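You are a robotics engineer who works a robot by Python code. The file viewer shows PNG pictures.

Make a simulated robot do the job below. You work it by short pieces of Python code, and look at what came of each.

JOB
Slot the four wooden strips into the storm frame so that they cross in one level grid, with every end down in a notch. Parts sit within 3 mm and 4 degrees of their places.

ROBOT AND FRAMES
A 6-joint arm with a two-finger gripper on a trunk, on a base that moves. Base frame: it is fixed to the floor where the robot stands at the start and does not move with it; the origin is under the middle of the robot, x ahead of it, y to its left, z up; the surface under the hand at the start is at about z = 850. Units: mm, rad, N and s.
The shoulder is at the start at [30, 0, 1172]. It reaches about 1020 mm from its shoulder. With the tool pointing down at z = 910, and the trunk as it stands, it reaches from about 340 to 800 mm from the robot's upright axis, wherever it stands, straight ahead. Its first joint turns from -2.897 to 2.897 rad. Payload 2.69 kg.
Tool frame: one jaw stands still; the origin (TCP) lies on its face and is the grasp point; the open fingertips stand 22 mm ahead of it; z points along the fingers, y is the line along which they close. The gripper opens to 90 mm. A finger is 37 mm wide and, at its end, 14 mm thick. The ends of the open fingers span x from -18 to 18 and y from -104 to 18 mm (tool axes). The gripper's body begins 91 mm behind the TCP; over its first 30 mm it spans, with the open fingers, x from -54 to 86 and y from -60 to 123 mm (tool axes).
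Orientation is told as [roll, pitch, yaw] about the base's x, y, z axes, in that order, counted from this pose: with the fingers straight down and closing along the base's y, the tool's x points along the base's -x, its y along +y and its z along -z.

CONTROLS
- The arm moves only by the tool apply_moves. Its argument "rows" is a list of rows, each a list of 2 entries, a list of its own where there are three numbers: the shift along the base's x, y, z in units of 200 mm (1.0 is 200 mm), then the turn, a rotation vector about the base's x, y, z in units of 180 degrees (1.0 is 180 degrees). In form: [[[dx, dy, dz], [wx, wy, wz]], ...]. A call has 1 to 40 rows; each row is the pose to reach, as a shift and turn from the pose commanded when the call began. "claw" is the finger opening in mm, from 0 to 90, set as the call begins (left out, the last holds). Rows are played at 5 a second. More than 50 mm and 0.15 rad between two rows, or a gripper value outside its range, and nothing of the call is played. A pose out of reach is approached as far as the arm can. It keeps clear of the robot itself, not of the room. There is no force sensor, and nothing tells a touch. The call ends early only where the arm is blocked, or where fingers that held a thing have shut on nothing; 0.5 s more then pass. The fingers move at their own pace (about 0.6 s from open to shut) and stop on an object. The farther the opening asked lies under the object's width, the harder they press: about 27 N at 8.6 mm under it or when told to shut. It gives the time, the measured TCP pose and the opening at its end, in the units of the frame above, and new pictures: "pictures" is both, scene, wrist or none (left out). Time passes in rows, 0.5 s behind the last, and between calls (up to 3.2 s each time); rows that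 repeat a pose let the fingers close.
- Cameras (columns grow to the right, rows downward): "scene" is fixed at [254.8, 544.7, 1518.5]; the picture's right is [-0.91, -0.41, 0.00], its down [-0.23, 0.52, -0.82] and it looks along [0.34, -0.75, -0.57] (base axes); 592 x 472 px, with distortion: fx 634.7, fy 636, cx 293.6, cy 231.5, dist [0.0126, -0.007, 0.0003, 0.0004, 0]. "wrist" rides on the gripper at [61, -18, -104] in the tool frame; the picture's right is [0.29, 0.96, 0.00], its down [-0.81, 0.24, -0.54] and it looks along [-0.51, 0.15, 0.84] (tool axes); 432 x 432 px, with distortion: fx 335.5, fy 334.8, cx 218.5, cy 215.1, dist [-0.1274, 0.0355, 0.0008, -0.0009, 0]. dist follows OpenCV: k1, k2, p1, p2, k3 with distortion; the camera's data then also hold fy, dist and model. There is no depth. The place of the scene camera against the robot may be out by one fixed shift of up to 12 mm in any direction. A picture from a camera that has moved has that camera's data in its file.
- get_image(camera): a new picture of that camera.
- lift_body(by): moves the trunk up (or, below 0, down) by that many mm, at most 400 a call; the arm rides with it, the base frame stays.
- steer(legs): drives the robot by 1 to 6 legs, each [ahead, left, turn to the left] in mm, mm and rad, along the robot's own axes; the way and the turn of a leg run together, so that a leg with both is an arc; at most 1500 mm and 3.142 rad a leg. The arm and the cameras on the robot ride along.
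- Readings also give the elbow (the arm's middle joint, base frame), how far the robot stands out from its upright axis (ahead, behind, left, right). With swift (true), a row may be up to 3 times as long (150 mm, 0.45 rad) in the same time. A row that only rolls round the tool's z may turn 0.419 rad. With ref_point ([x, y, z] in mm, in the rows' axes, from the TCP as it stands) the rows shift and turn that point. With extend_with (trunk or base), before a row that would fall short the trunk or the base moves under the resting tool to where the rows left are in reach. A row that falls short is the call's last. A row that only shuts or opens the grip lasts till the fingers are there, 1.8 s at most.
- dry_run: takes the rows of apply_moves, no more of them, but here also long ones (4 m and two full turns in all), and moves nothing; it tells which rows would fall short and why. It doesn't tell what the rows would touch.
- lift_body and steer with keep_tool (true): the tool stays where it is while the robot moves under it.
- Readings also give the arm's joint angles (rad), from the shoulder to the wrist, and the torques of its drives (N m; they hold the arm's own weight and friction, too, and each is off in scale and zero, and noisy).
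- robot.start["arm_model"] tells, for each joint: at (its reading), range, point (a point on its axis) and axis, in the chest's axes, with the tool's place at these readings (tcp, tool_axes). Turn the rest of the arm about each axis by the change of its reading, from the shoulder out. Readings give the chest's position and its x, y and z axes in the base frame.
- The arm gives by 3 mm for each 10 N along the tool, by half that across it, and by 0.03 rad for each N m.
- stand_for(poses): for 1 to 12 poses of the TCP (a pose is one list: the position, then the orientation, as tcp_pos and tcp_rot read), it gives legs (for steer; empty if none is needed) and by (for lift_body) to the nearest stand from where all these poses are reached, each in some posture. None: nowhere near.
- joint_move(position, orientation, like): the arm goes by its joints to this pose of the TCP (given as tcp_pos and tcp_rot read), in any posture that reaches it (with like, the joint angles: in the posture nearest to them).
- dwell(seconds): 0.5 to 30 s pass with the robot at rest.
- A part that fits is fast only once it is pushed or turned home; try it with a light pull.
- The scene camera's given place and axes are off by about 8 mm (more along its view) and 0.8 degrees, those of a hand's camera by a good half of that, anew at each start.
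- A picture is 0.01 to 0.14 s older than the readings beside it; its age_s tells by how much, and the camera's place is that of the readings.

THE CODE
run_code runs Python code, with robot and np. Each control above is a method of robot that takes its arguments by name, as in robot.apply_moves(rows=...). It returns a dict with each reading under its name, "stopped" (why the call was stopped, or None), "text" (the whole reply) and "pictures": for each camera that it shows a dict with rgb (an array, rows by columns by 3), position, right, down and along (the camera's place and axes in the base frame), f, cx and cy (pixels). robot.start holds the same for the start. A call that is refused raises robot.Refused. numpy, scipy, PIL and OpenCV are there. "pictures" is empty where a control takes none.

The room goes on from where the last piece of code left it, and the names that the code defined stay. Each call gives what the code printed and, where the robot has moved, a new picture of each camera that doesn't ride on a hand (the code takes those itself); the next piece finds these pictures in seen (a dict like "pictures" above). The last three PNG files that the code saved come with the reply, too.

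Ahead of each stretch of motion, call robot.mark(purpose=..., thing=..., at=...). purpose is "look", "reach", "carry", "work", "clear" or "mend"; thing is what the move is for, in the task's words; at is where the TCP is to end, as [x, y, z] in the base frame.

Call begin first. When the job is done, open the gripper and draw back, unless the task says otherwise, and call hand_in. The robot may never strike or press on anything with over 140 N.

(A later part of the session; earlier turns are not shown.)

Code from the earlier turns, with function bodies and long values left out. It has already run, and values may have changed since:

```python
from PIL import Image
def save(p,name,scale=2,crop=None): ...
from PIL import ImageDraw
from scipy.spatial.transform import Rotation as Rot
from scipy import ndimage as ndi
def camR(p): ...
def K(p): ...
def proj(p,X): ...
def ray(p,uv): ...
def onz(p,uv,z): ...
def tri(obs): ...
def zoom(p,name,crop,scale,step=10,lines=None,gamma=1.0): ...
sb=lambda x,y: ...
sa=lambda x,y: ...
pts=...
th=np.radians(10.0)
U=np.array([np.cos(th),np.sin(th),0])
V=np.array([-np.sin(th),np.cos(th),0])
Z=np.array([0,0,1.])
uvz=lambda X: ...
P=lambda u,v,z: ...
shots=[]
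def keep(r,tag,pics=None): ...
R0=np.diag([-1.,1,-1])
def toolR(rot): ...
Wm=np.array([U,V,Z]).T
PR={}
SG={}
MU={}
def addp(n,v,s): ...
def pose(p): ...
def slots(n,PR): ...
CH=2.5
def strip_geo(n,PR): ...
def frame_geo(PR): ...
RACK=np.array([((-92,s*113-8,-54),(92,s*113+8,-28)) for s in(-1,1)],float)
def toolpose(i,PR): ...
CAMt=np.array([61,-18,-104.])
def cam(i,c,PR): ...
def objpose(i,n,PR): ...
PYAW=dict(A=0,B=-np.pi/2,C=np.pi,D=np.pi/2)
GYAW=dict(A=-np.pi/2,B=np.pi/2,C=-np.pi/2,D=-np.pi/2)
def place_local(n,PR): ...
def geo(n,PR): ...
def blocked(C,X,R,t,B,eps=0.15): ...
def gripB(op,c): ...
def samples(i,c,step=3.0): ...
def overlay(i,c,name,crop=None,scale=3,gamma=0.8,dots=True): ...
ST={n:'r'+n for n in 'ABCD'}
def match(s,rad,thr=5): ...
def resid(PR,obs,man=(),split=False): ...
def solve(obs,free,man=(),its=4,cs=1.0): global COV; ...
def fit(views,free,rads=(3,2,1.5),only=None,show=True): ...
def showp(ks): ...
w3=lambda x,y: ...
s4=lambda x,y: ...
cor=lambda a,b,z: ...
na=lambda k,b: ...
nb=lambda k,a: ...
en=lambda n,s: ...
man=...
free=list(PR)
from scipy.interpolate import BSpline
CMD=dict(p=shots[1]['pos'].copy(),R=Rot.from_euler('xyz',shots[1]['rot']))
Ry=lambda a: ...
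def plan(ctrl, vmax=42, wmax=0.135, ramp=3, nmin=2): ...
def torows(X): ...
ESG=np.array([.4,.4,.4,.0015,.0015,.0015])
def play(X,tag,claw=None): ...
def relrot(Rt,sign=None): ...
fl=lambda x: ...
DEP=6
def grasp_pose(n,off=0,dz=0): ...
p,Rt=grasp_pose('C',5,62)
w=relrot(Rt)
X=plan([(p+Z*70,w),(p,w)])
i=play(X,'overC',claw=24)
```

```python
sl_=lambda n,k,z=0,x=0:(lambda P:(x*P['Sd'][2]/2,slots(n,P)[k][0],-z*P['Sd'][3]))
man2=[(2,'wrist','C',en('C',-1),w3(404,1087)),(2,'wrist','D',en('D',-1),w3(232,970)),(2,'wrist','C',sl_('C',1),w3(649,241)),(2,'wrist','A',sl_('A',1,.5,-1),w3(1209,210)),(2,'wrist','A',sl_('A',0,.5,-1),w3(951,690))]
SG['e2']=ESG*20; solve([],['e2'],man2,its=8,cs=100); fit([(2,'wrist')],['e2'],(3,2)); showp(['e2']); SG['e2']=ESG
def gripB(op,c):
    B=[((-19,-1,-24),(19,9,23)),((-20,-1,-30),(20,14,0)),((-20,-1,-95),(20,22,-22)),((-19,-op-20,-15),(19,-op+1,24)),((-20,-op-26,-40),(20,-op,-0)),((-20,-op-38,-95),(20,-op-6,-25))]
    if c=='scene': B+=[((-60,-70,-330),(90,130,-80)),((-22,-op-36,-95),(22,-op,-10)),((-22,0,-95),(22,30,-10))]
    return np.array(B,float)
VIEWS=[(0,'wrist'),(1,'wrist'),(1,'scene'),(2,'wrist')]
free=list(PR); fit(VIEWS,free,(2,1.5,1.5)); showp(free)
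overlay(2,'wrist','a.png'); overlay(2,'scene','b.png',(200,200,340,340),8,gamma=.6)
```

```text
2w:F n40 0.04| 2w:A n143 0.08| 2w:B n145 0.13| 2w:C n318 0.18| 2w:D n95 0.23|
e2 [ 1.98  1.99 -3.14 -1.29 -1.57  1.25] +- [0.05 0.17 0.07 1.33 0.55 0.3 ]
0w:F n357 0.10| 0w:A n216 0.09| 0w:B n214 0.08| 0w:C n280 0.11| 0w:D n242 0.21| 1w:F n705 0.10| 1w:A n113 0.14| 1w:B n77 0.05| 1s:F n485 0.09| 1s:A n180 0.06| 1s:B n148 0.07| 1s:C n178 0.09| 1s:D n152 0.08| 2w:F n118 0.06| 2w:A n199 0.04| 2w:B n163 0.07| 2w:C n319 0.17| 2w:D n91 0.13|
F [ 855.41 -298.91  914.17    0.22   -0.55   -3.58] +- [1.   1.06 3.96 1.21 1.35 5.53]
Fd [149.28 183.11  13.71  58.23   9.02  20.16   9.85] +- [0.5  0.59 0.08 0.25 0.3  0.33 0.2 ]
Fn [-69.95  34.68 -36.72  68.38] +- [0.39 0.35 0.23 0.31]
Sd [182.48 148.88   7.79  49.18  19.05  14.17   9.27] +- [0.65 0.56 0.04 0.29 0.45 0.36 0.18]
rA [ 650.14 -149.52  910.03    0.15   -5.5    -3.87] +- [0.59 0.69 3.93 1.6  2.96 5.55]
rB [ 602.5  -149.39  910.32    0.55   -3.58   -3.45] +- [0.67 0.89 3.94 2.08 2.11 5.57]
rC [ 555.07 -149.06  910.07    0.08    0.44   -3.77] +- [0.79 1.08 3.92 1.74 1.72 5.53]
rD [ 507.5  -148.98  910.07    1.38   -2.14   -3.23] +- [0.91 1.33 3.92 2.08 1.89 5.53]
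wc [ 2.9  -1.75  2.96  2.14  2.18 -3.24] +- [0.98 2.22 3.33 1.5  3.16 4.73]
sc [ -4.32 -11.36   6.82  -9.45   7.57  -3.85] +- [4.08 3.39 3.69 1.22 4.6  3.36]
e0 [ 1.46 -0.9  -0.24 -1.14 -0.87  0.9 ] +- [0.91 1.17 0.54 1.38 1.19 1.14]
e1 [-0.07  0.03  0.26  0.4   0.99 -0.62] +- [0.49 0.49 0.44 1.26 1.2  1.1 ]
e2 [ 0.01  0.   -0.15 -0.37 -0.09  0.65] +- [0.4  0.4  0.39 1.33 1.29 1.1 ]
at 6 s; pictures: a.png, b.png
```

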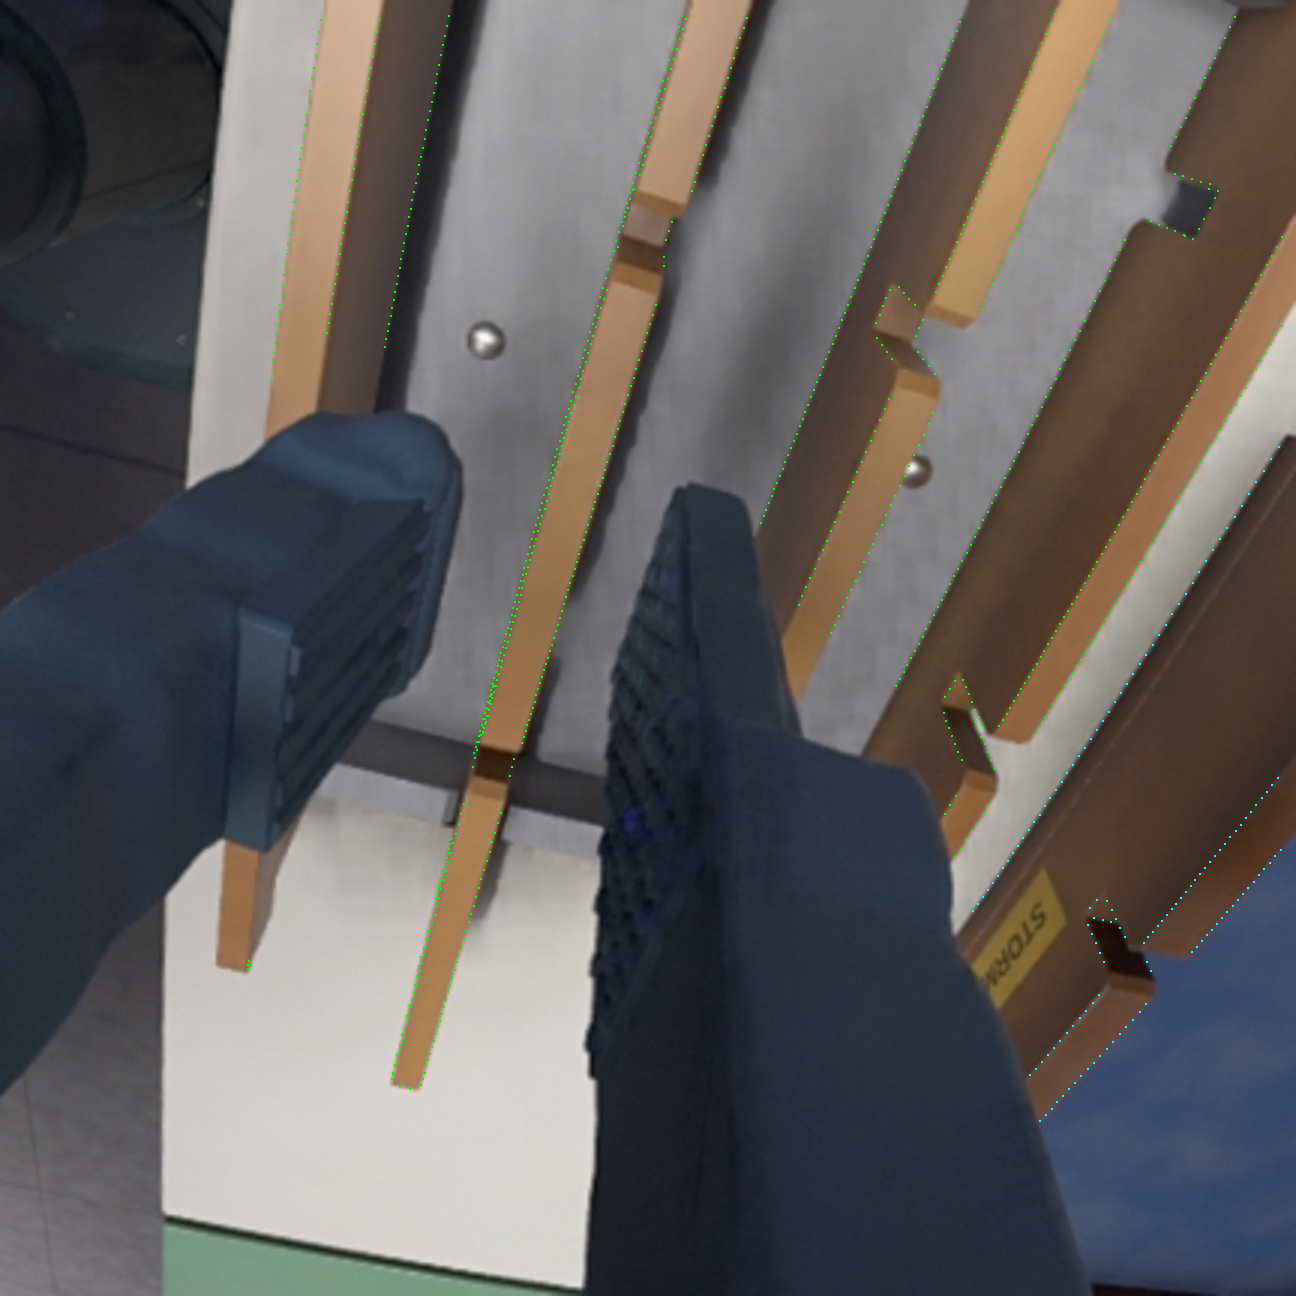

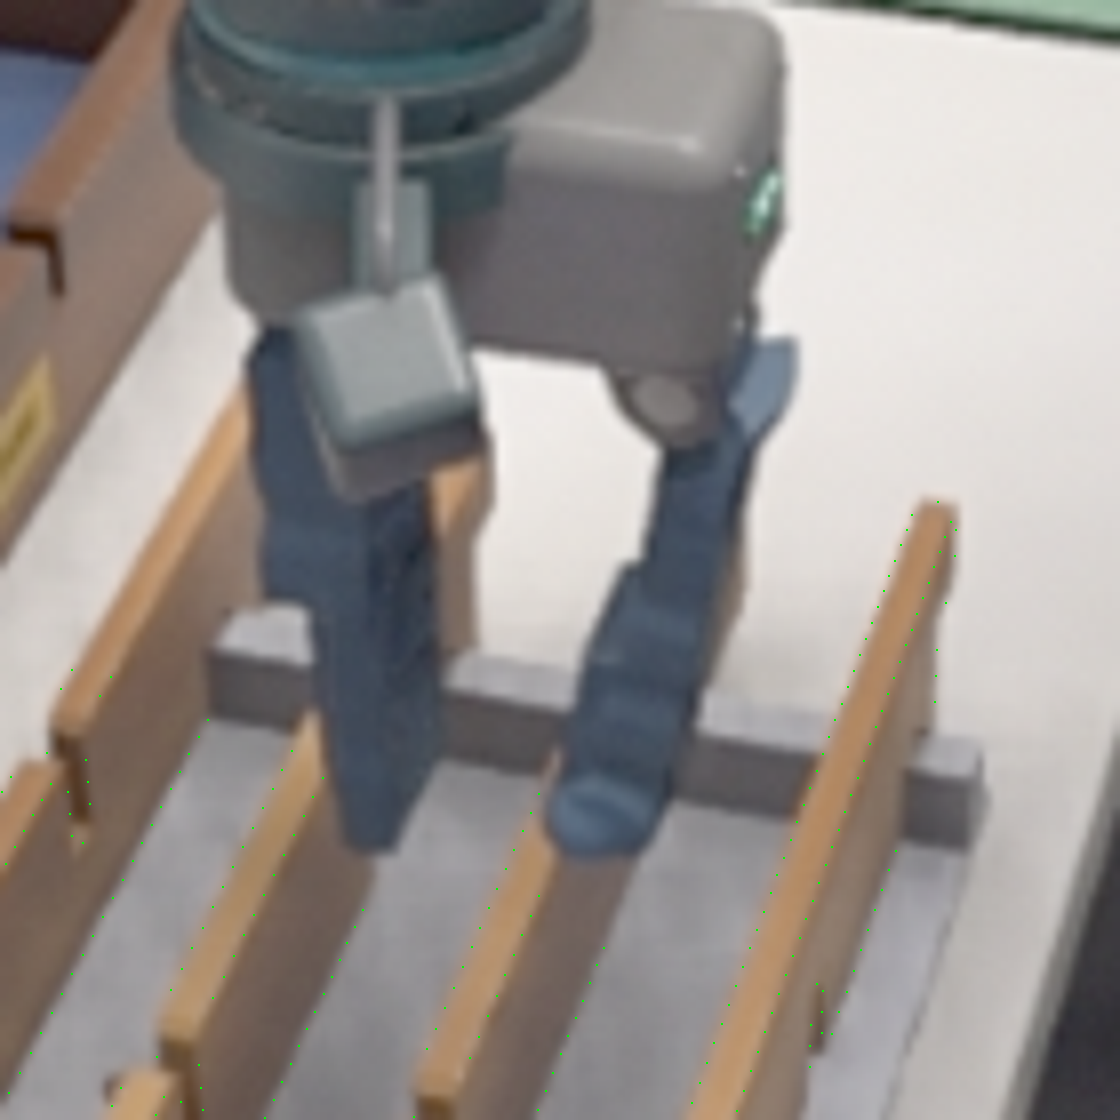

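```python
cw=cam(2,'wrist',PR); cs=cam(2,'scene',PR); Rt_,tt_=toolpose(2,PR)
s8=lambda x,y:np.array([200+x/8-.5,200+y/8-.5])
for n,a,b in [('knob',(365,452),(600,815)),('fixtip in',(688,484),(392,850)),('fixtip out',(743,497),(347,848)),('step',(915,768),(268,595)),('padtop',(292,625),(618,610))]:
    X,e=tri([(cw,w3(*a)),(cs,s8(*b))]); print(n,(X-tt_)@Rt_,e)
def onx(c,uv,x,i=2):
    Rt_,tt_=toolpose(i,PR); o=(c['position']-tt_)@Rt_; d=ray(c,uv)@Rt_; return o+d*((x-o[0])/d[:,0])[:,None]
print('wrist outline on x=18'); 
for a in [(688,484),(743,497),(695,850),(720,725),(800,735),(915,768),(460,470),(440,430),(390,410),(320,412),(250,460),(190,488),(140,525),(60,565),(0,608),(425,500),(292,625),(240,612)]: print(a,onx(cw,w3(*a),18)[0],onx(cw,w3(*a),14)[0])
print('far side x=-18')
for a in [(612,680),(590,1050),(418,670),(385,697),(275,845),(228,838)]: print(a,onx(cw,w3(*a),-18)[0],onx(cw,w3(*a),-14)[0])
print('scene on x=18')
for a in [(392,850),(347,848),(548,815),(600,857),(655,825),(675,740),(700,640),(665,400)]: print(a,onx(cs,s8(*a),18)[0])
zoom(shots[2]['wrist'],'a.png',(0,120,330,380),4,step=0,gamma=.5)
```

```text
knob [ 15.54 -32.17  -0.34] [array([-0.5,  0.3]), array([-0.1,  0.1])]
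fixtip in [15.89  4.69 15.04] [array([-0.8,  0. ]), array([-0.2,  0. ])]
fixtip out [15.81 12.45 16.34] [array([0., 0.]), array([0., 0.])]
step [ 19.04  22.17 -39.05] [array([1.1, 1. ]), array([0.2, 0.2])]
padtop [ 12.21 -31.79 -37.15] [array([-14.8,  13.2]), array([-2.4,  2.7])]
wrist outline on x=18
(688, 484) [18.    4.17  9.93] [14.    5.75 20.03]
(743, 497) [18.   11.24 10.78] [14.   13.46 20.95]
(695, 850) [ 18.     2.85 -52.87] [ 14.     4.31 -48.43]
(720, 725) [ 18.     5.46 -37.85] [ 14.     7.16 -32.06]
(800, 735) [ 18.    12.49 -36.51] [ 14.    14.82 -30.6 ]
(915, 768) [ 18.    22.79 -37.21] [ 14.    26.05 -31.36]
(460, 470) [ 18.   -21.38  -3.6 ] [ 14.   -22.09   5.27]
(440, 430) [ 18.   -25.26   5.56] [ 14.   -26.33  15.26]
(390, 410) [ 18.   -31.44   7.44] [ 14.   -33.07  17.31]
(320, 412) [ 18.   -37.87   1.69] [ 14.   -40.07  11.04]
(250, 460) [ 18.   -40.17 -13.79] [ 14.   -42.58  -5.83]
(190, 488) [ 18.   -42.69 -22.05] [ 14.   -45.33 -14.83]
(140, 525) [ 18.   -43.64 -30.14] [ 14.   -46.35 -23.65]
(60, 565) [ 18.   -46.13 -38.44] [ 14.   -49.07 -32.7 ]
(0, 608) [ 18.   -46.99 -45.23] [ 14.   -50.01 -40.1 ]
(425, 500) [ 18.   -23.33 -12.59] [ 14.   -24.22  -4.52]
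(292, 625) [ 18.   -28.35 -38.63] [ 14.   -29.69 -32.91]
(240, 612) [ 18.   -32.31 -38.64] [ 14.   -34.01 -32.91]
far side x=-18
(612, 680) [-18.     4.42  18.89] [-14.     3.53  12.86]
(590, 1050) [-18.     4.54 -43.67] [-14.     3.65 -46.58]
(418, 670) [-18.   -22.34   9.79] [-14.   -21.9    4.22]
(385, 697) [-18.   -25.14   2.3 ] [-14.   -24.56  -2.9 ]
(275, 845) [-18.   -30.3  -26.68] [-14.   -29.46 -30.44]
(228, 838) [-18.   -35.06 -27.22] [-14.   -33.98 -30.95]
scene on x=18
(392, 850) [18.    3.63 12.97]
(347, 848) [18.   11.66 14.27]
(548, 815) [ 18.   -24.06  -0.84]
(600, 857) [ 18.   -32.91   6.52]
(655, 825) [ 18.   -42.49  -2.63]
(675, 740) [ 18.   -46.04 -21.77]
(700, 640) [ 18.   -50.33 -43.67]
(665, 400) [ 18.   -44.88 -90.65]
at 6 s; pictures: a.png
```

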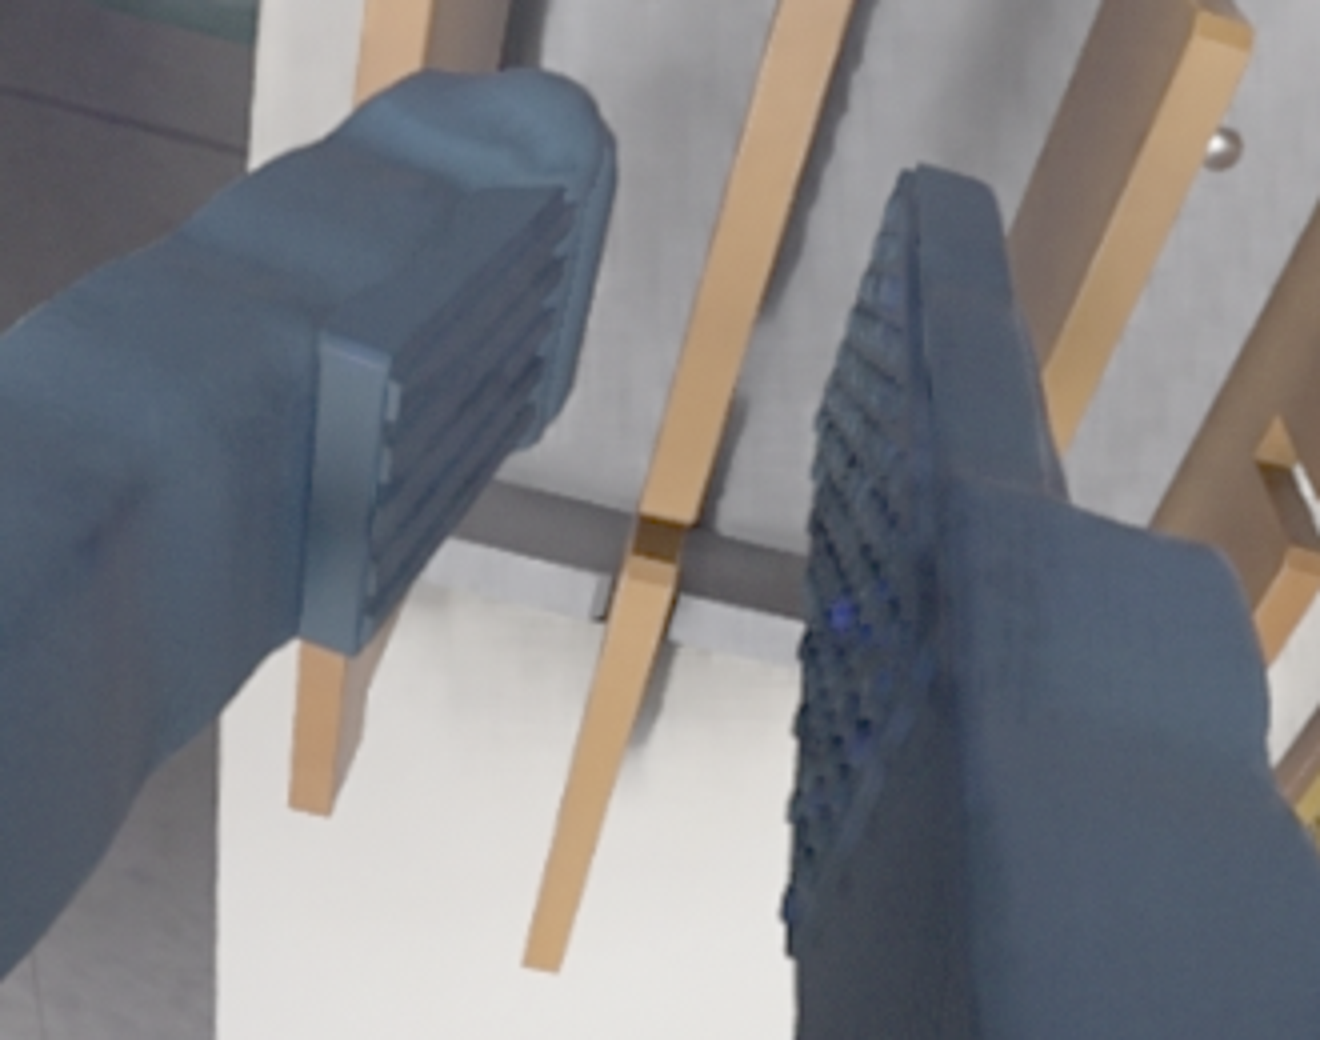

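```python
def cam(i,c,PR):
    p=dict(shots[i][c]); M=camR(p); pos=p['position']
    d=PR['wc' if c=='wrist' else 'sc']
    if c=='wrist':
        pos=pos+toolR(shots[i]['rot'])@d[:3]
        e=PR.get('e%d'%i)
        if e is not None:
            Re=Rot.from_rotvec(e[3:]).as_matrix(); pos=Re@(pos-shots[i]['pos'])+shots[i]['pos']+e[:3]; M=M@Re.T
    else: pos=pos+M.T@d[:3]
    M=Rot.from_rotvec(d[3:]).as_matrix().T@M
    p['position']=pos;p['right'],p['down'],p['along']=M; return p
for i in range(3):
    R=toolR(shots[i]['rot']); print((shots[i]['wrist']['position']-shots[i]['pos'])@R, Rot.from_matrix(camR(shots[i]['wrist'])@R).as_rotvec()*1e3)
PR['wc'][:3]=toolR(shots[2]['rot']).T@camR(shots[2]['wrist']).T@PR['wc'][:3]
MU['wc'][1]=-.7; SG['wc'][:3]=[2.5,.4,3]
ESG=np.array([1.2,1.2,1.2,.003,.003,.003])
for k in('e0','e1','e2'): SG[k]=ESG
fit(VIEWS,free,(1.5,1.5)); showp(free)
cw=cam(2,'wrist',PR); cs=cam(2,'scene',PR); Rt_,tt_=toolpose(2,PR)
for n,a,b in [('knob',(365,452),(600,815)),('fixtip in',(688,484),(392,850)),('fixtip out',(743,497),(347,848)),('step',(915,768),(268,595))]:
    X,e=tri([(cw,w3(*a)),(cs,s8(*b))]); print(n,(X-tt_)@Rt_,e)
def intool(i,n):
    R,t=toolpose(i,PR); Ro,to=objpose(i,n,PR)
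    return np.r_[(to-t)@R,Rot.from_matrix((R@R0@Ry(-GYAW[n]).as_matrix()).T@Ro).as_rotvec()]
M6=np.array([1,1,1,1e3,1e3,1e3])
print(intool(2,'C')*M6); print(shots[2]['r']['text'])
```

```text
[  60.8   -18.7  -103.64] [  485.71   360.8  -1243.15]
[  59.54  -16.35 -102.25] [  484.74   363.13 -1240.44]
[  61.73  -16.24 -105.68] [  485.99   359.81 -1243.33]
0w:F n372 0.10| 0w:A n216 0.09| 0w:B n215 0.08| 0w:C n280 0.11| 0w:D n242 0.21| 1w:F n705 0.10| 1w:A n112 0.14| 1w:B n77 0.05| 1s:F n485 0.09| 1s:A n180 0.06| 1s:B n148 0.07| 1s:C n177 0.09| 1s:D n151 0.07| 2w:F n105 0.05| 2w:A n191 0.05| 2w:B n158 0.07| 2w:C n320 0.16| 2w:D n89 0.13|
F [ 856.45 -300.68  913.31    0.33   -0.12   -1.08] +- [1.62 1.59 3.1  1.32 1.6  4.71]
Fd [150.64 184.84  13.85  58.76   9.08  20.34   9.92] +- [0.71 0.86 0.09 0.31 0.31 0.34 0.21]
Fn [-70.57  34.95 -37.05  69.01] +- [0.46 0.38 0.27 0.38]
Sd [184.14 150.2    7.86  49.62  19.23  14.3    9.34] +- [0.89 0.75 0.05 0.34 0.46 0.36 0.18]
rA [ 648.95 -150.43  909.22    0.01   -4.83   -1.45] +- [1.01 1.   3.07 1.68 3.2  4.75]
rB [ 600.84 -150.37  909.6     0.34   -3.17   -1.04] +- [1.   1.02 3.08 2.12 2.4  4.77]
rC [ 553.   -150.2   909.32    0.13    0.85   -1.29] +- [1.03 1.04 3.07 1.85 2.05 4.71]
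rD [ 505.   -150.2   909.36    1.04   -1.86   -0.9 ] +- [1.11 1.16 3.07 2.31 2.17 4.69]
wc [ 0.91 -0.5   1.61  2.33  3.85 -5.39] +- [1.21 0.38 2.76 2.15 2.94 4.21]
sc [ -0.4  -12.33  -0.31  -9.44   5.88  -5.65] +- [3.35 2.71 4.3  1.35 3.97 3.02]
e0 [-0.61  0.28  0.26 -1.51 -0.79  0.61] +- [0.83 0.94 0.78 1.94 1.87 1.74]
e1 [-0.46  0.41  0.84  0.51  1.61 -0.85] +- [1.02 1.01 0.8  2.06 1.97 1.77]
e2 [ 1.14 -0.61 -1.35 -0.69  0.34  0.44] +- [0.99 1.06 0.91 2.23 2.11 1.76]
knob [ 15.29 -35.49  -1.24] [array([-0.5,  0.3]), array([-0.1,  0.1])]
fixtip in [15.73  1.7  14.3 ] [array([-0.8,  0. ]), array([-0.2,  0. ])]
fixtip out [15.67  9.54 15.62] [array([0., 0.]), array([0., 0.])]
step [ 18.88  19.37 -40.21] [array([1.2, 1. ]), array([0.2, 0.2])]
[-0.46 -9.91 51.98  4.76 -3.59 -3.99]
time: 6.4
tcp_pos: [579.4, -48.8, 962.6]
tcp_rot: [-0.004, -0.004, -1.394]
opening: 24.1
joint angles: [-0.237, 0.415, 0.0, 2.299, -0.007, 0.429, 1.81]
joint torques: [0.35, -17.46, -0.29, -5.1, 0.08, -0.02, -0.07]
elbow: [400.6, -125.5, 1528.7]
joints allow a turn about the tool's z of: [1.222, -4.712]
trunk travel left (down, up): [-240.0, 300.0]
robot x, y, heading: [189.7, -205.9, 0.169]
stands out: [538.0, 270.0, 270.0, 270.0]
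chest position: [192.1, -208.3, 1172.1]
chest axes: [[0.9851, 0.1722, -0.0024], [-0.1722, 0.9851, -0.0004], [0.0023, 0.0008, 1.0]]
at 6 s; pictures: none, as the robot has not moved
```

```python
for k in range(3):
    b=robot.get_image(camera='wrist'); print({k:v for k,v in b.items() if k not in('pictures','text')}, b['pictures']['wrist']['position'])
print(shots[2]['wrist']['position'])
AM=robot.start['arm_model']
def fk(q):
    R=np.eye(3);t=np.zeros(3)
    for a,pt,ax,qq in zip(AM['at'],AM['point'],AM['axis'],q):
        ax=np.array(ax,float)
        if not ax.any(): continue
        Rj=Rot.from_rotvec(ax/np.linalg.norm(ax)*(qq-a)).as_matrix(); pt=np.array(pt); t=t+R@(pt-Rj@pt); R=R@Rj
    return R@np.array(AM['tool_axes']).T,R@np.array(AM['tcp'])+t
for i in range(3):
    R,t=fk(shots[i]['q']); Rc=Ry(0 if i==0 else .173).as_matrix()@Rot.from_rotvec([0.0004,.0028,0]).as_matrix()
    print(i,'chest from tcp',shots[i]['pos']-Rc@t,'from cam',shots[i]['wrist']['position']-Rc@(t+R@CAMt),'rot fk',Rot.from_matrix(Rc@R@R0).as_euler('xyz')*1e3,shots[i]['rot']*1e3,Rot.from_matrix(camR(shots[i]['wrist'])@Rc@R).as_rotvec()*1e3)
```

```text
{'stopped': None, 'taken': ''} [ 552.9    9.6 1068.1]
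{'stopped': None, 'taken': ''} [ 552.9    9.6 1068.1]
{'stopped': None, 'taken': ''} [ 552.9    9.6 1068.1]
[ 552.9    9.6 1068.1]
0 chest from tcp [   7.03    0.04 1169.85] from cam [   7.51   -0.7  1169.64] rot fk [-0.32 -1.72 -0.1 ] [0. 1. 0.] [  484.27   358.27 -1243.68]
1 chest from tcp [ 196.03 -210.88 1170.41] from cam [ 197.49 -209.16 1168.8 ] rot fk [  0.     0.26 172.9 ] [  2.   3. 173.] [  484.72   359.57 -1241.37]
2 chest from tcp [ 194.66 -208.85 1168.97] from cam [ 196.63 -207.67 1170.65] rot fk [   -0.52    -3.18 -1393.76] [   -4.    -4. -1394.] [  483.5    362.68 -1242.59]
at 6 s; pictures: none, as the robot has not moved
```

```python
MC=Rot.from_rotvec(np.array([485.3,361,-1242.4])/1e3).as_matrix()   # tool -> camera
RCH=Ry(.173).as_matrix()@Rot.from_rotvec([0.0004,.0045,0]).as_matrix()
def fused(i):
    sh=shots[i]
    if 'fu' not in sh:
        Rs=[toolR(sh['rot']),camR(sh['wrist']).T@MC]
        if i>0: Rs+=[RCH@fk(sh['q'])[0]]
        R=Rot.from_matrix(Rs).mean().as_matrix()
        sh['fu']=(R,(sh['pos']+sh['wrist']['position']-R@CAMt)/2)
    return sh['fu']
def toolpose(i,PR):
    R,t=fused(i); e=PR.get('e%d'%i)
    if e is not None: R=Rot.from_rotvec(e[3:]).as_matrix()@R; t=t+e[:3]
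    return R,t
def cam(i,c,PR):
    p=dict(shots[i][c]); d=PR['wc' if c=='wrist' else 'sc']
    if c=='wrist':
        R,t=toolpose(i,PR); pos=t+R@(CAMt+d[:3]); M=MC@R.T
    else: M=camR(p); pos=p['position']+M.T@d[:3]
    M=Rot.from_rotvec(d[3:]).as_matrix().T@M
    p['position']=pos;p['right'],p['down'],p['along']=M; return p
ESG=np.array([.7,.7,.7,.0015,.0015,.0015])
for k in('e0','e1','e2'): SG[k]=ESG
print(len(VIEWS))
def refind(i,man):
    k='e%d'%i; SG[k]=ESG*20
    if man: solve([],[k],man,its=8,cs=100)
    fit([(i,'wrist')],[k],(4,3,2),show=False); SG[k]=ESG
refind(0,[m for m in man if m[:2]==(0,'wrist')]);refind(1,[m for m in man if m[:2]==(1,'wrist')]);refind(2,man2)
fit(VIEWS,free,(1.5,1.5)); showp(free)
cw=cam(2,'wrist',PR); cs=cam(2,'scene',PR); Rt_,tt_=toolpose(2,PR)
for n,a,b in [('knob',(365,452),(600,815)),('fixtip in',(688,484),(392,850)),('fixtip out',(743,497),(347,848)),('step',(915,768),(268,595))]:
    X,e=tri([(cw,w3(*a)),(cs,s8(*b))]); print(n,(X-tt_)@Rt_,e)
print(intool(2,'C')*M6, uvz(tt_),Rot.from_matrix(Rt_@R0).as_euler('xyz')*1e3)
```

```text
4
0w:F n367 0.10| 0w:A n220 0.10| 0w:B n218 0.08| 0w:C n280 0.11| 0w:D n242 0.21| 1w:F n709 0.10| 1w:A n112 0.14| 1w:B n77 0.05| 1s:F n485 0.09| 1s:A n179 0.06| 1s:B n148 0.06| 1s:C n177 0.09| 1s:D n153 0.07| 2w:F n101 0.05| 2w:A n183 0.05| 2w:B n154 0.07| 2w:C n319 0.16| 2w:D n93 0.13|
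F [ 855.75 -301.26  912.84    0.78   -0.04   -3.51] +- [1.04 1.14 2.92 1.18 1.34 3.69]
Fd [150.96 185.22  13.87  58.87   9.07  20.39   9.93] +- [0.48 0.56 0.08 0.23 0.31 0.34 0.21]
Fn [-70.72  35.06 -37.11  69.19] +- [0.39 0.36 0.23 0.3 ]
Sd [184.48 150.48   7.88  49.73  19.26  14.31   9.38] +- [0.61 0.53 0.04 0.29 0.45 0.36 0.18]
rA [ 648.16 -150.18  908.82    0.32   -5.08   -3.88] +- [0.63 0.67 2.89 1.59 2.95 3.74]
rB [ 599.96 -150.    909.2     0.57   -3.27   -3.45] +- [0.62 0.71 2.9  2.08 2.1  3.76]
rC [ 552.02 -149.7   908.95    0.38    0.7    -3.73] +- [0.65 0.73 2.89 1.75 1.7  3.68]
rD [ 503.93 -149.6   908.97    1.19   -1.89   -3.33] +- [0.71 0.86 2.89 2.27 1.86 3.66]
wc [ 1.86 -0.26  1.61  2.18  2.82 -3.42] +- [0.87 0.36 2.75 1.47 2.14 3.26]
sc [ -0.98 -12.2   -2.47  -9.87   7.74  -4.19] +- [2.6  2.56 3.1  1.18 3.1  2.39]
e0 [-0.86 -0.07  0.36 -1.01 -0.56  0.12] +- [0.52 0.61 0.49 1.16 1.06 0.92]
e1 [-0.05  0.59  0.17  0.54  0.8  -0.15] +- [0.62 0.62 0.49 1.21 1.13 0.96]
e2 [ 0.93 -0.51 -0.62 -0.2   0.26 -0.22] +- [0.61 0.65 0.56 1.33 1.25 0.95]
knob [ 15.39 -37.24   0.51] [array([-0.6,  0.3]), array([-0.1,  0.1])]
fixtip in [15.78 -0.02 16.09] [array([-0.8,  0. ]), array([-0.2,  0. ])]
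fixtip out [15.71  7.83 17.41] [array([0., 0.]), array([0., 0.])]
step [ 19.    17.71 -38.55] [array([1.2, 1.1]), array([0.2, 0.2])]
[ -0.54 -11.7   53.91   4.06  -2.54  -5.68] [[ 563.89 -148.94  962.82]] [   -3.25    -3.67 -1394.31]
at 6 s; pictures: none, as the robot has not moved
```

```python
ims=[np.array(robot.get_image(camera='wrist')['pictures']['wrist']['rgb']).astype(float) for k in range(6)]
pw=dict(cw); pw['rgb']=np.mean(ims,0)
T=lambda x:tt_+Rt_@np.array(x,float)
L=[(T((x,0,-50)),T((x,0,22))) for x in(-18.5,18.5)]+[(T((-18.5,0,22)),T((18.5,0,22)))]
zoom(pw,'a.png',(180,140,290,380),6,step=10,gamma=.45,lines=L)
for uv in [(229.3,161),(225.5,162),(222.5,168),(203.5,226),(201.5,260),(198.5,305),(195.5,348),(197,358),(231.5,283),(230.5,220),(228,240)]:
    d=ray(cw,uv)[0]@Rt_; print(uv,np.round(-d[1]/d[0],4),np.round(-d[2]/d[0],3))
```

```text
(229.3, 161) 0.3981 2.521
(225.5, 162) 0.365 2.477
(222.5, 168) 0.3385 2.344
(203.5, 226) 0.2212 1.506
(201.5, 260) 0.2224 1.221
(198.5, 305) 0.2219 0.938
(195.5, 348) 0.2209 0.733
(197, 358) 0.2284 0.694
(231.5, 283) 0.3675 1.11
(230.5, 220) 0.3794 1.637
(228, 240) 0.3589 1.433
at 6 s; pictures: a.png
```

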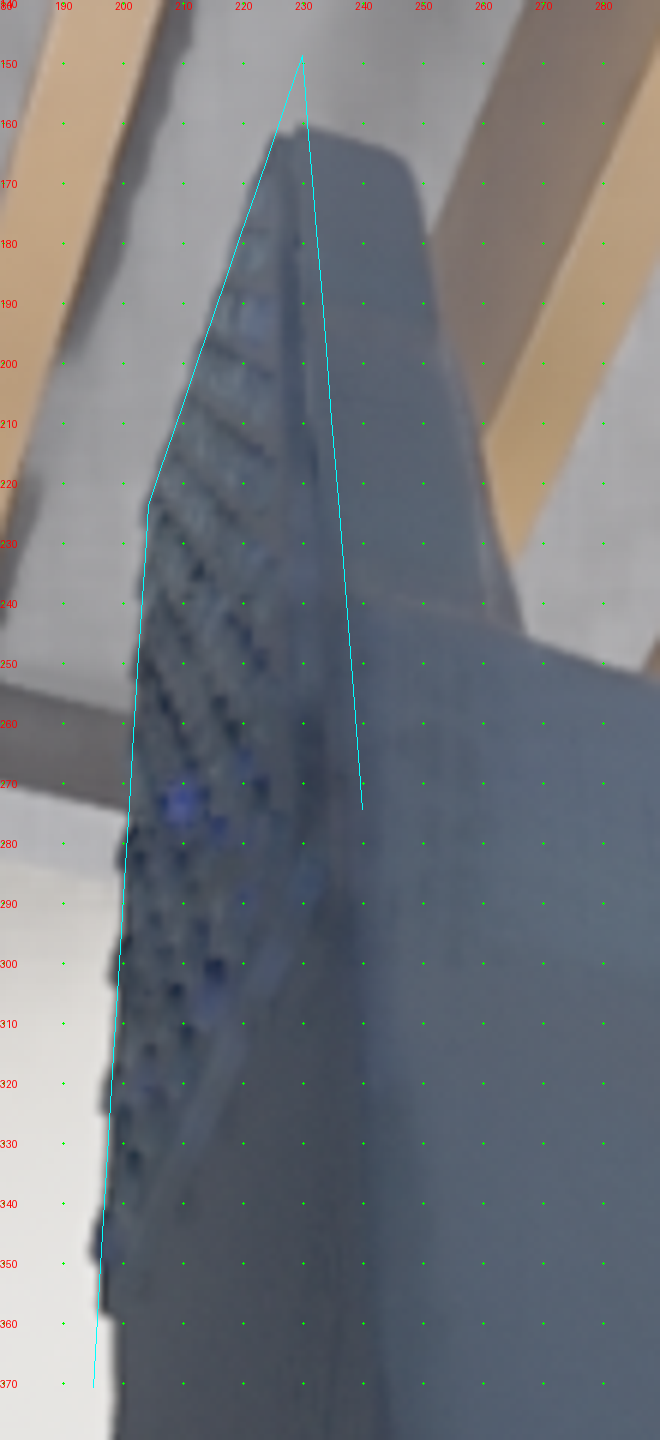

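```python
MU['wc'][1]=.8; SG['wc'][1]=.3
fit(VIEWS,free,(1.5,),show=False); showp(['wc','F','Sd','rC']); print(intool(2,'C')*M6)
DEP=14
def to_cmd(i,p,Rt):
    # command that takes the measured tool pose of shot i to (p,Rt)
    R,t=toolpose(i,PR); return CMD['p']+(p-t),(Rt*Rot.from_matrix(R@R0).inv()).as_rotvec()
p,Rt=grasp_pose('C',2); pc,w=to_cmd(2,p,Rt); print(uvz(pc-CMD['p']),w*1e3)
X=plan([(pc+Z*35+U*2,w),(pc,w)],vmax=22)
i=play(X,'atC',claw=18)
refind(i,[]); VIEWS.append((i,'wrist')); free=list(PR); fit(VIEWS,free,(1.5,1.5)); showp(['wc','F','Sd','rC','e3']); print(intool(i,'C')*M6)
overlay(i,'wrist','a.png')
```

```text
wc [ 1.83  0.91  1.6   2.3   1.29 -1.92] +- [0.86 0.28 2.75 1.47 2.12 3.25]
F [ 855.45 -301.06  913.37    0.39   -0.09   -5.53] +- [1.03 1.14 2.91 1.18 1.34 3.67]
Sd [184.17 150.23   7.86  49.64  19.23  14.3    9.37] +- [0.6  0.53 0.04 0.28 0.45 0.36 0.18]
rC [ 552.59 -149.17  909.4     0.27    0.81   -5.71] +- [0.64 0.73 2.89 1.74 1.7  3.66]
[ -0.43 -10.75  53.65   3.98  -2.06  -7.79]
[[ -4.9   -0.68 -67.61]] [ 4.13 -2.21 -7.79]
rows 7 end reading [ 558.56 -148.14  895.3 ] [0.003, -0.003, -1.403]
3 atC uvz [ 558.56 -148.14  895.3 ] rot [0.003, -0.003, -1.403] op 18.1 stop None tq [0.41, -19.06, -0.28, -3.67, 0.01, -0.02, -0.08]
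  cmd [ 558.66 -150.23  894.29] [    2.86     3.71 -1407.79]
0w:F n362 0.10| 0w:A n220 0.10| 0w:B n217 0.08| 0w:C n281 0.10| 0w:D n242 0.22| 1w:F n711 0.10| 1w:A n112 0.14| 1w:B n77 0.05| 1s:F n485 0.09| 1s:A n179 0.06| 1s:B n148 0.06| 1s:C n178 0.09| 1s:D n153 0.07| 2w:F n104 0.06| 2w:A n189 0.04| 2w:B n157 0.07| 2w:C n318 0.16| 2w:D n90 0.16| 3w:F n18 0.12| 3w:A n116 0.08| 3w:B n163 0.08| 3w:C n366 0.11| 3w:D n93 0.15|
wc [ 1.77  1.02  1.68  2.34  1.72 -3.49] +- [0.75 0.28 2.75 1.27 2.02 3.15]
F [ 855.24 -300.45  913.75    0.15   -0.2    -4.2 ] +- [0.9  1.05 2.85 1.11 1.23 3.58]
Sd [184.03 150.12   7.87  49.63  19.25  14.29   9.38] +- [0.5  0.45 0.03 0.2  0.44 0.36 0.09]
rC [ 552.41 -149.12  909.79    0.66    0.46   -4.22] +- [0.5  0.66 2.83 1.63 1.36 3.57]
e3 [ 0.69 -0.29 -0.51  0.1   1.53  0.31] +- [0.46 0.48 0.5  1.18 1.01 0.81]
[ -0.97  -6.13 -15.3    3.04   0.92   3.  ]
at 8 s; pictures: scene, a.png
```

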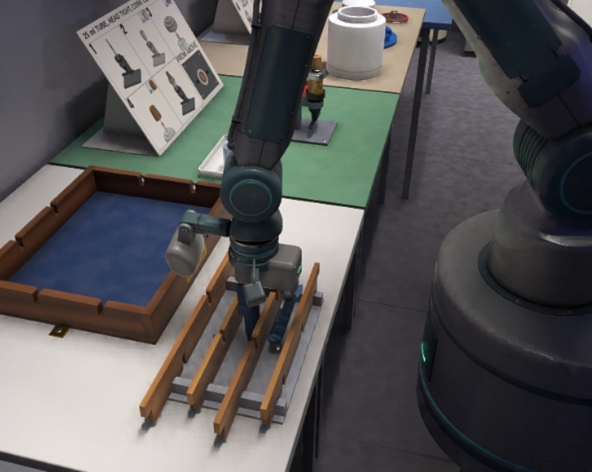

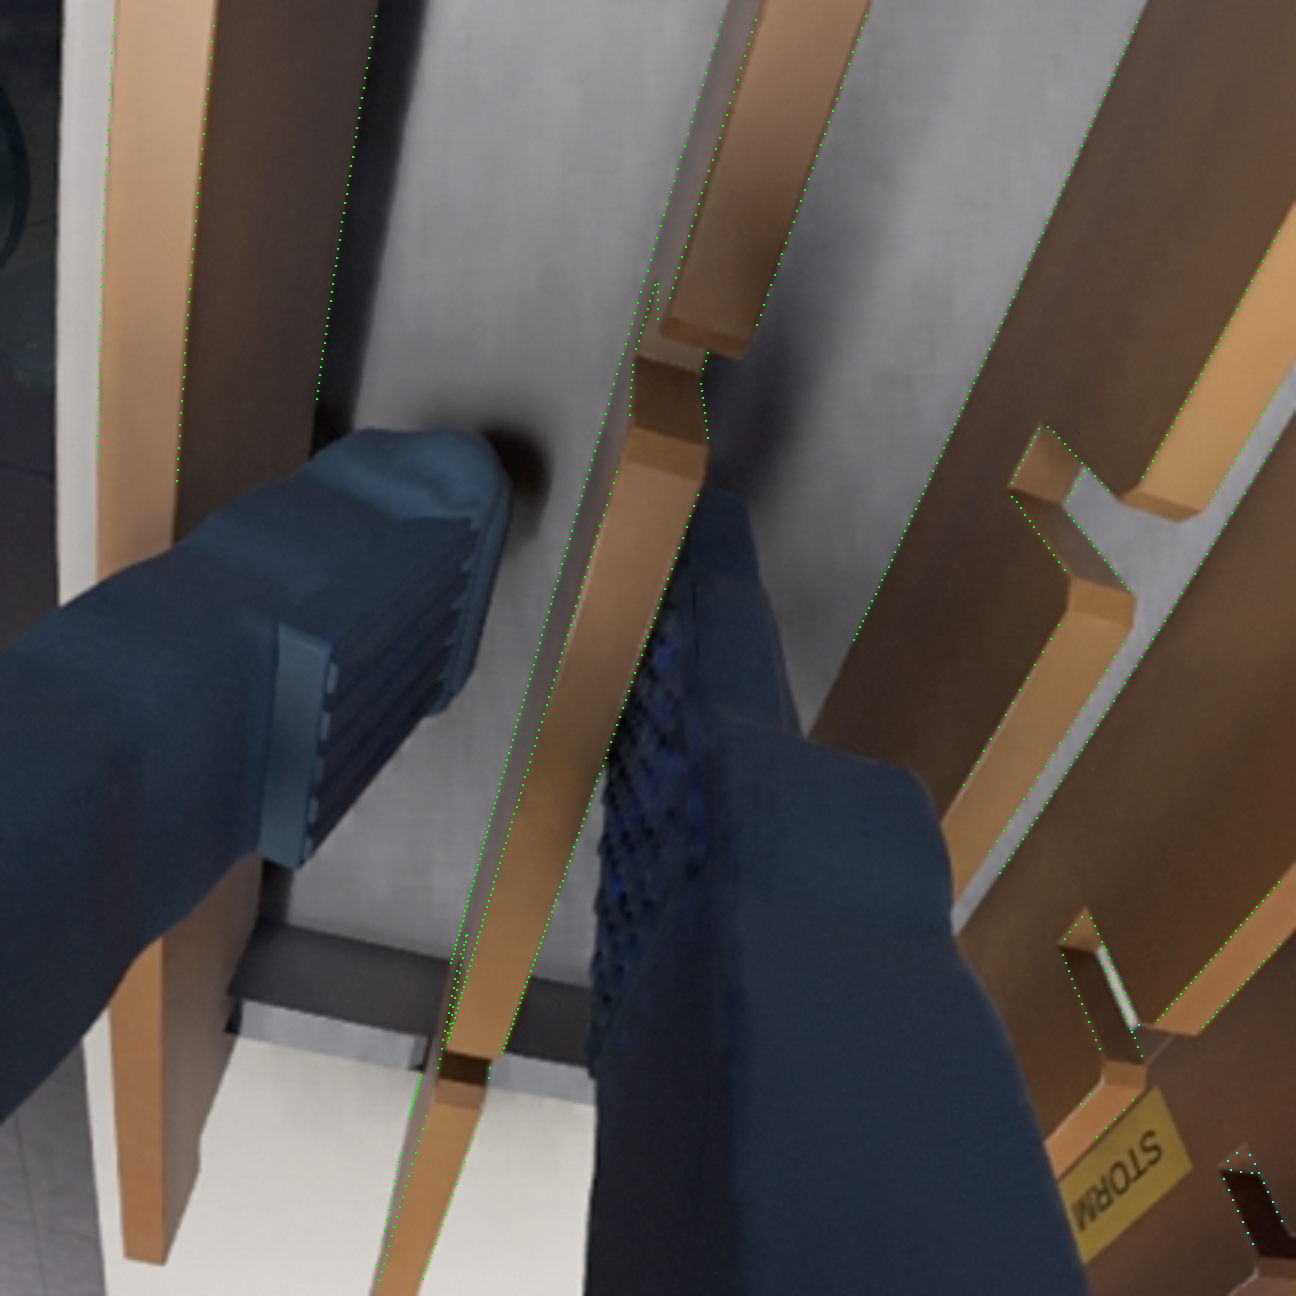

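```python
def quick(X,claw=None):
    kw={} if claw is None else dict(claw=claw)
    r=robot.apply_moves(rows=torows(X),**kw); CMD['p']=CMD['p']+X[-1,:3]; CMD['R']=Rot.from_rotvec(X[-1,3:])*CMD['R']
    if r['stopped']: print(r['text'])
    return r
quick(np.array([np.r_[-2.1*U-.7*V,0.002*U]]))
ST['C']='hC'; addp('hC',[0,-4,-15,0,0,0],np.array([3,2,3,.03,.05,.02]))
i=play(np.zeros((1,6)),'gripC',claw=0)
k='e%d'%i; SG[k]=ESG*10; fit([(i,'wrist')],[k],(5,3,2),only='FABD'); fit([(i,'wrist')],['hC'],(6,4,2,1.5),only='C'); SG[k]=ESG; showp([k,'hC']); print(shots[i]['r']['text'])
overlay(i,'wrist','a.png')
```

```text
rows 1 end reading [ 556.74 -149.85  893.7 ] [-0.005, 0.006, -1.411]
4 gripC uvz [ 556.74 -149.85  893.7 ] rot [-0.005, 0.006, -1.411] op 7.8 stop None tq [-0.03, -19.35, -0.23, -3.57, 0.01, -0.04, -0.01]
  cmd [ 556.56 -150.93  894.29] [    2.84     5.71 -1407.79]
4w:F n13 0.17| 4w:A n114 0.08| 4w:B n162 0.07| 4w:D n114 0.18|
4w:C n163 0.10|
e4 [ 0.81 -0.3   0.14 -0.72  0.5   0.28] +- 
hC [  0.25  -4.32 -16.25   2.67  -0.01   4.6 ] +- [0.27 0.08 0.44 7.05 1.38 1.2 ]
time: 9.1
tcp_pos: [574.3, -50.9, 893.7]
tcp_rot: [-0.005, 0.006, -1.411]
opening: 7.8
joint angles: [-0.232, 0.585, 0.0, 2.318, 0.023, 0.237, 1.796]
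joint torques: [-0.03, -19.35, -0.23, -3.57, 0.01, -0.04, -0.01]
elbow: [455.1, -101.5, 1486.8]
joints allow a turn about the tool's z of: [1.222, -4.712]
trunk travel left (down, up): [-240.0, 300.0]
robot x, y, heading: [189.7, -205.9, 0.169]
stands out: [532.0, 270.0, 270.0, 270.0]
chest position: [192.5, -208.2, 1172.1]
chest axes: [[0.9851, 0.1721, -0.0027], [-0.1721, 0.9851, -0.0005], [0.0026, 0.001, 1.0]]
at 9 s; pictures: scene, a.png
```

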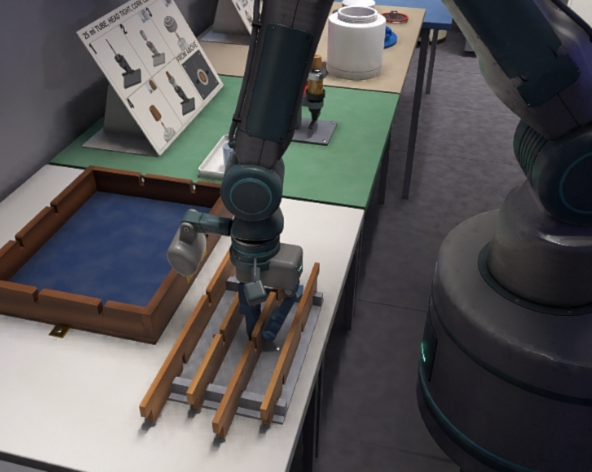

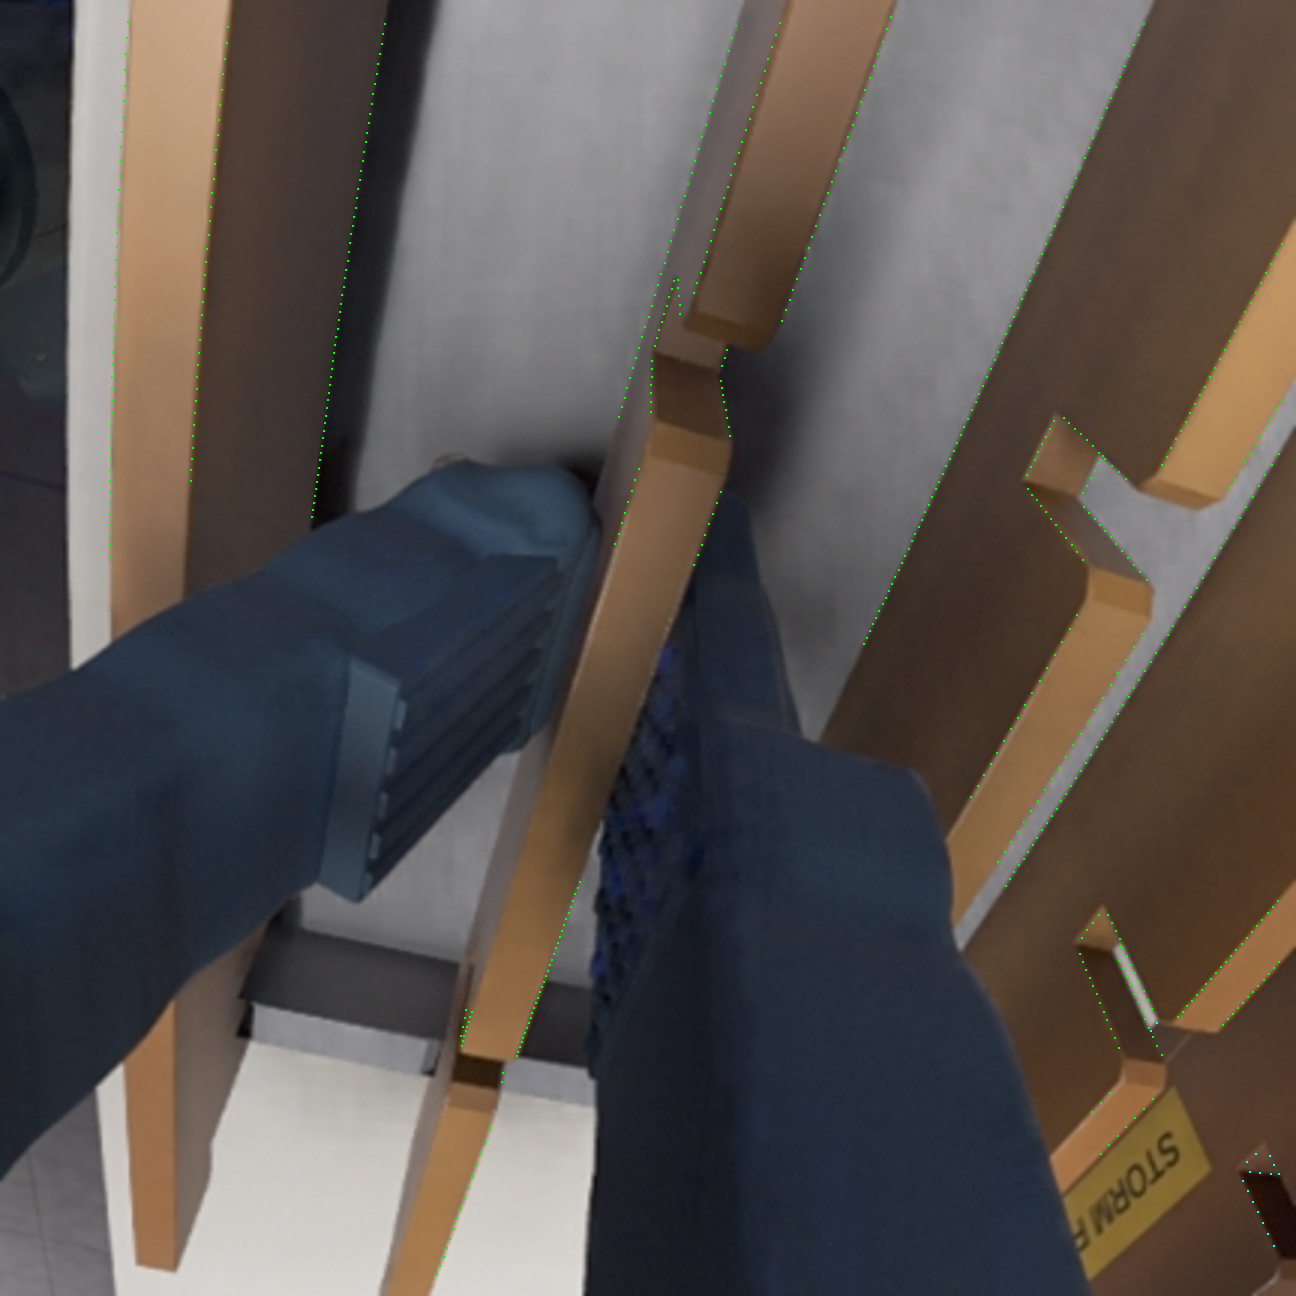

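```python
VIEWS.append((4,'wrist'))
def place_pose(n,dz=0,h=None):
    R,t=pose(PR['F']); Ro=R@Ry(PYAW[n]).as_matrix(); to=t+R@place_local(n,PR)+Z*dz
    h=PR[ST[n]] if h is None else h
    Rt=Ro@(R0@Ry(-GYAW[n]).as_matrix()@Rot.from_rotvec(h[3:]).as_matrix()).T
    return to-Rt@h[:3],Rot.from_matrix(Rt@R0)
p,Rt=place_pose('C',62); pc,w=to_cmd(4,p,Rt)
if w[2]<0: a=np.linalg.norm(w); w=w/a*(a-2*np.pi)
print(uvz(pc),w*1e3,(Rot.from_rotvec(w)*CMD['R']).as_euler('xyz')*1e3)
p0=CMD['p'].copy(); z3=np.zeros(3)
X=plan([(p0+Z*45,z3),(p0+Z*110,z3),(pc+Z*45,w),(pc,w)]); dr=robot.dry_run(rows=torows(X))['text']; print(len(X),dr)
assert dr.startswith('every')
robot.mark(purpose='carry',thing='long wooden strip with both slots up',at=fl(place_pose('C')[0]))
addp('hC2',PR['hC'],SG['hC']); ST['C']='hC2'
i=play(X,'C over frame')
k='e%d'%i; SG[k]=ESG*10; fit([(i,'wrist')],[k],(8,5,3,2),only='FABD'); fit([(i,'wrist')],['hC2'],(6,4,2,1.5),only='C'); SG[k]=ESG; showp([k,'hC2'])
overlay(i,'wrist','a.png'); overlay(i,'scene','b.png',(0,120,260,360),5)
```

```text
[[ 779.93 -301.27  959.53]] [   7.38  -11.06 3148.25] [   6.3   -2.  1740.5]
29 every row is in reach
time: 10.6
tcp_pos: [596.1, -60.9, 994.1]
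tcp_rot: [0.002, 0.007, -1.137]
opening: 0.0
joint angles: [-0.187, 0.354, 0.0, 2.264, 0.017, 0.518, 1.484]
joint torques: [-0.29, -17.09, -0.21, -5.7, -0.02, -0.04, 0.03]
elbow: [385.6, -144.5, 1537.5]
joints allow a turn about the tool's z of: [1.396, -4.363]
trunk travel left (down, up): [-240.0, 300.0]
robot x, y, heading: [189.7, -205.9, 0.169]
stands out: [562.0, 270.0, 270.0, 270.0]
chest position: [192.6, -208.6, 1172.1]
chest axes: [[0.9851, 0.1722, -0.0027], [-0.1722, 0.9851, -0.0002], [0.0026, 0.0006, 1.0]]
stopped in row 6: the held thing left the tool; the commanded pose is now the measured one
rows 29 end reading [ 576.47 -163.49  994.1 ] [0.002, 0.007, -1.137]
5 C over frame uvz [ 576.47 -163.49  994.1 ] rot [0.002, 0.007, -1.137] op 0.0 stop stopped in row 6: the held thing left the tool; the commanded pose is now the measured one tq [-0.29, -17.09, -0.21, -5.7, -0.02, -0.04, 0.03]
  cmd [ 779.93 -301.27  959.53] [   6.3   -2.  1740.5]
5w:F n149 0.11| 5w:A n176 0.04| 5w:B n97 0.40| 5w:D n217 0.17|
5w:C n23 0.43|
e5 [ 0.15 -0.04  0.35 -0.91 -0.72 -0.28] +- 
hC2 [  -1.7    -4.15  -16.91    4.77 -104.28   -6.25] +- [ 1.19  0.62  1.85 26.53  4.92  8.76]
at 11 s; pictures: scene, a.png, b.png
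```

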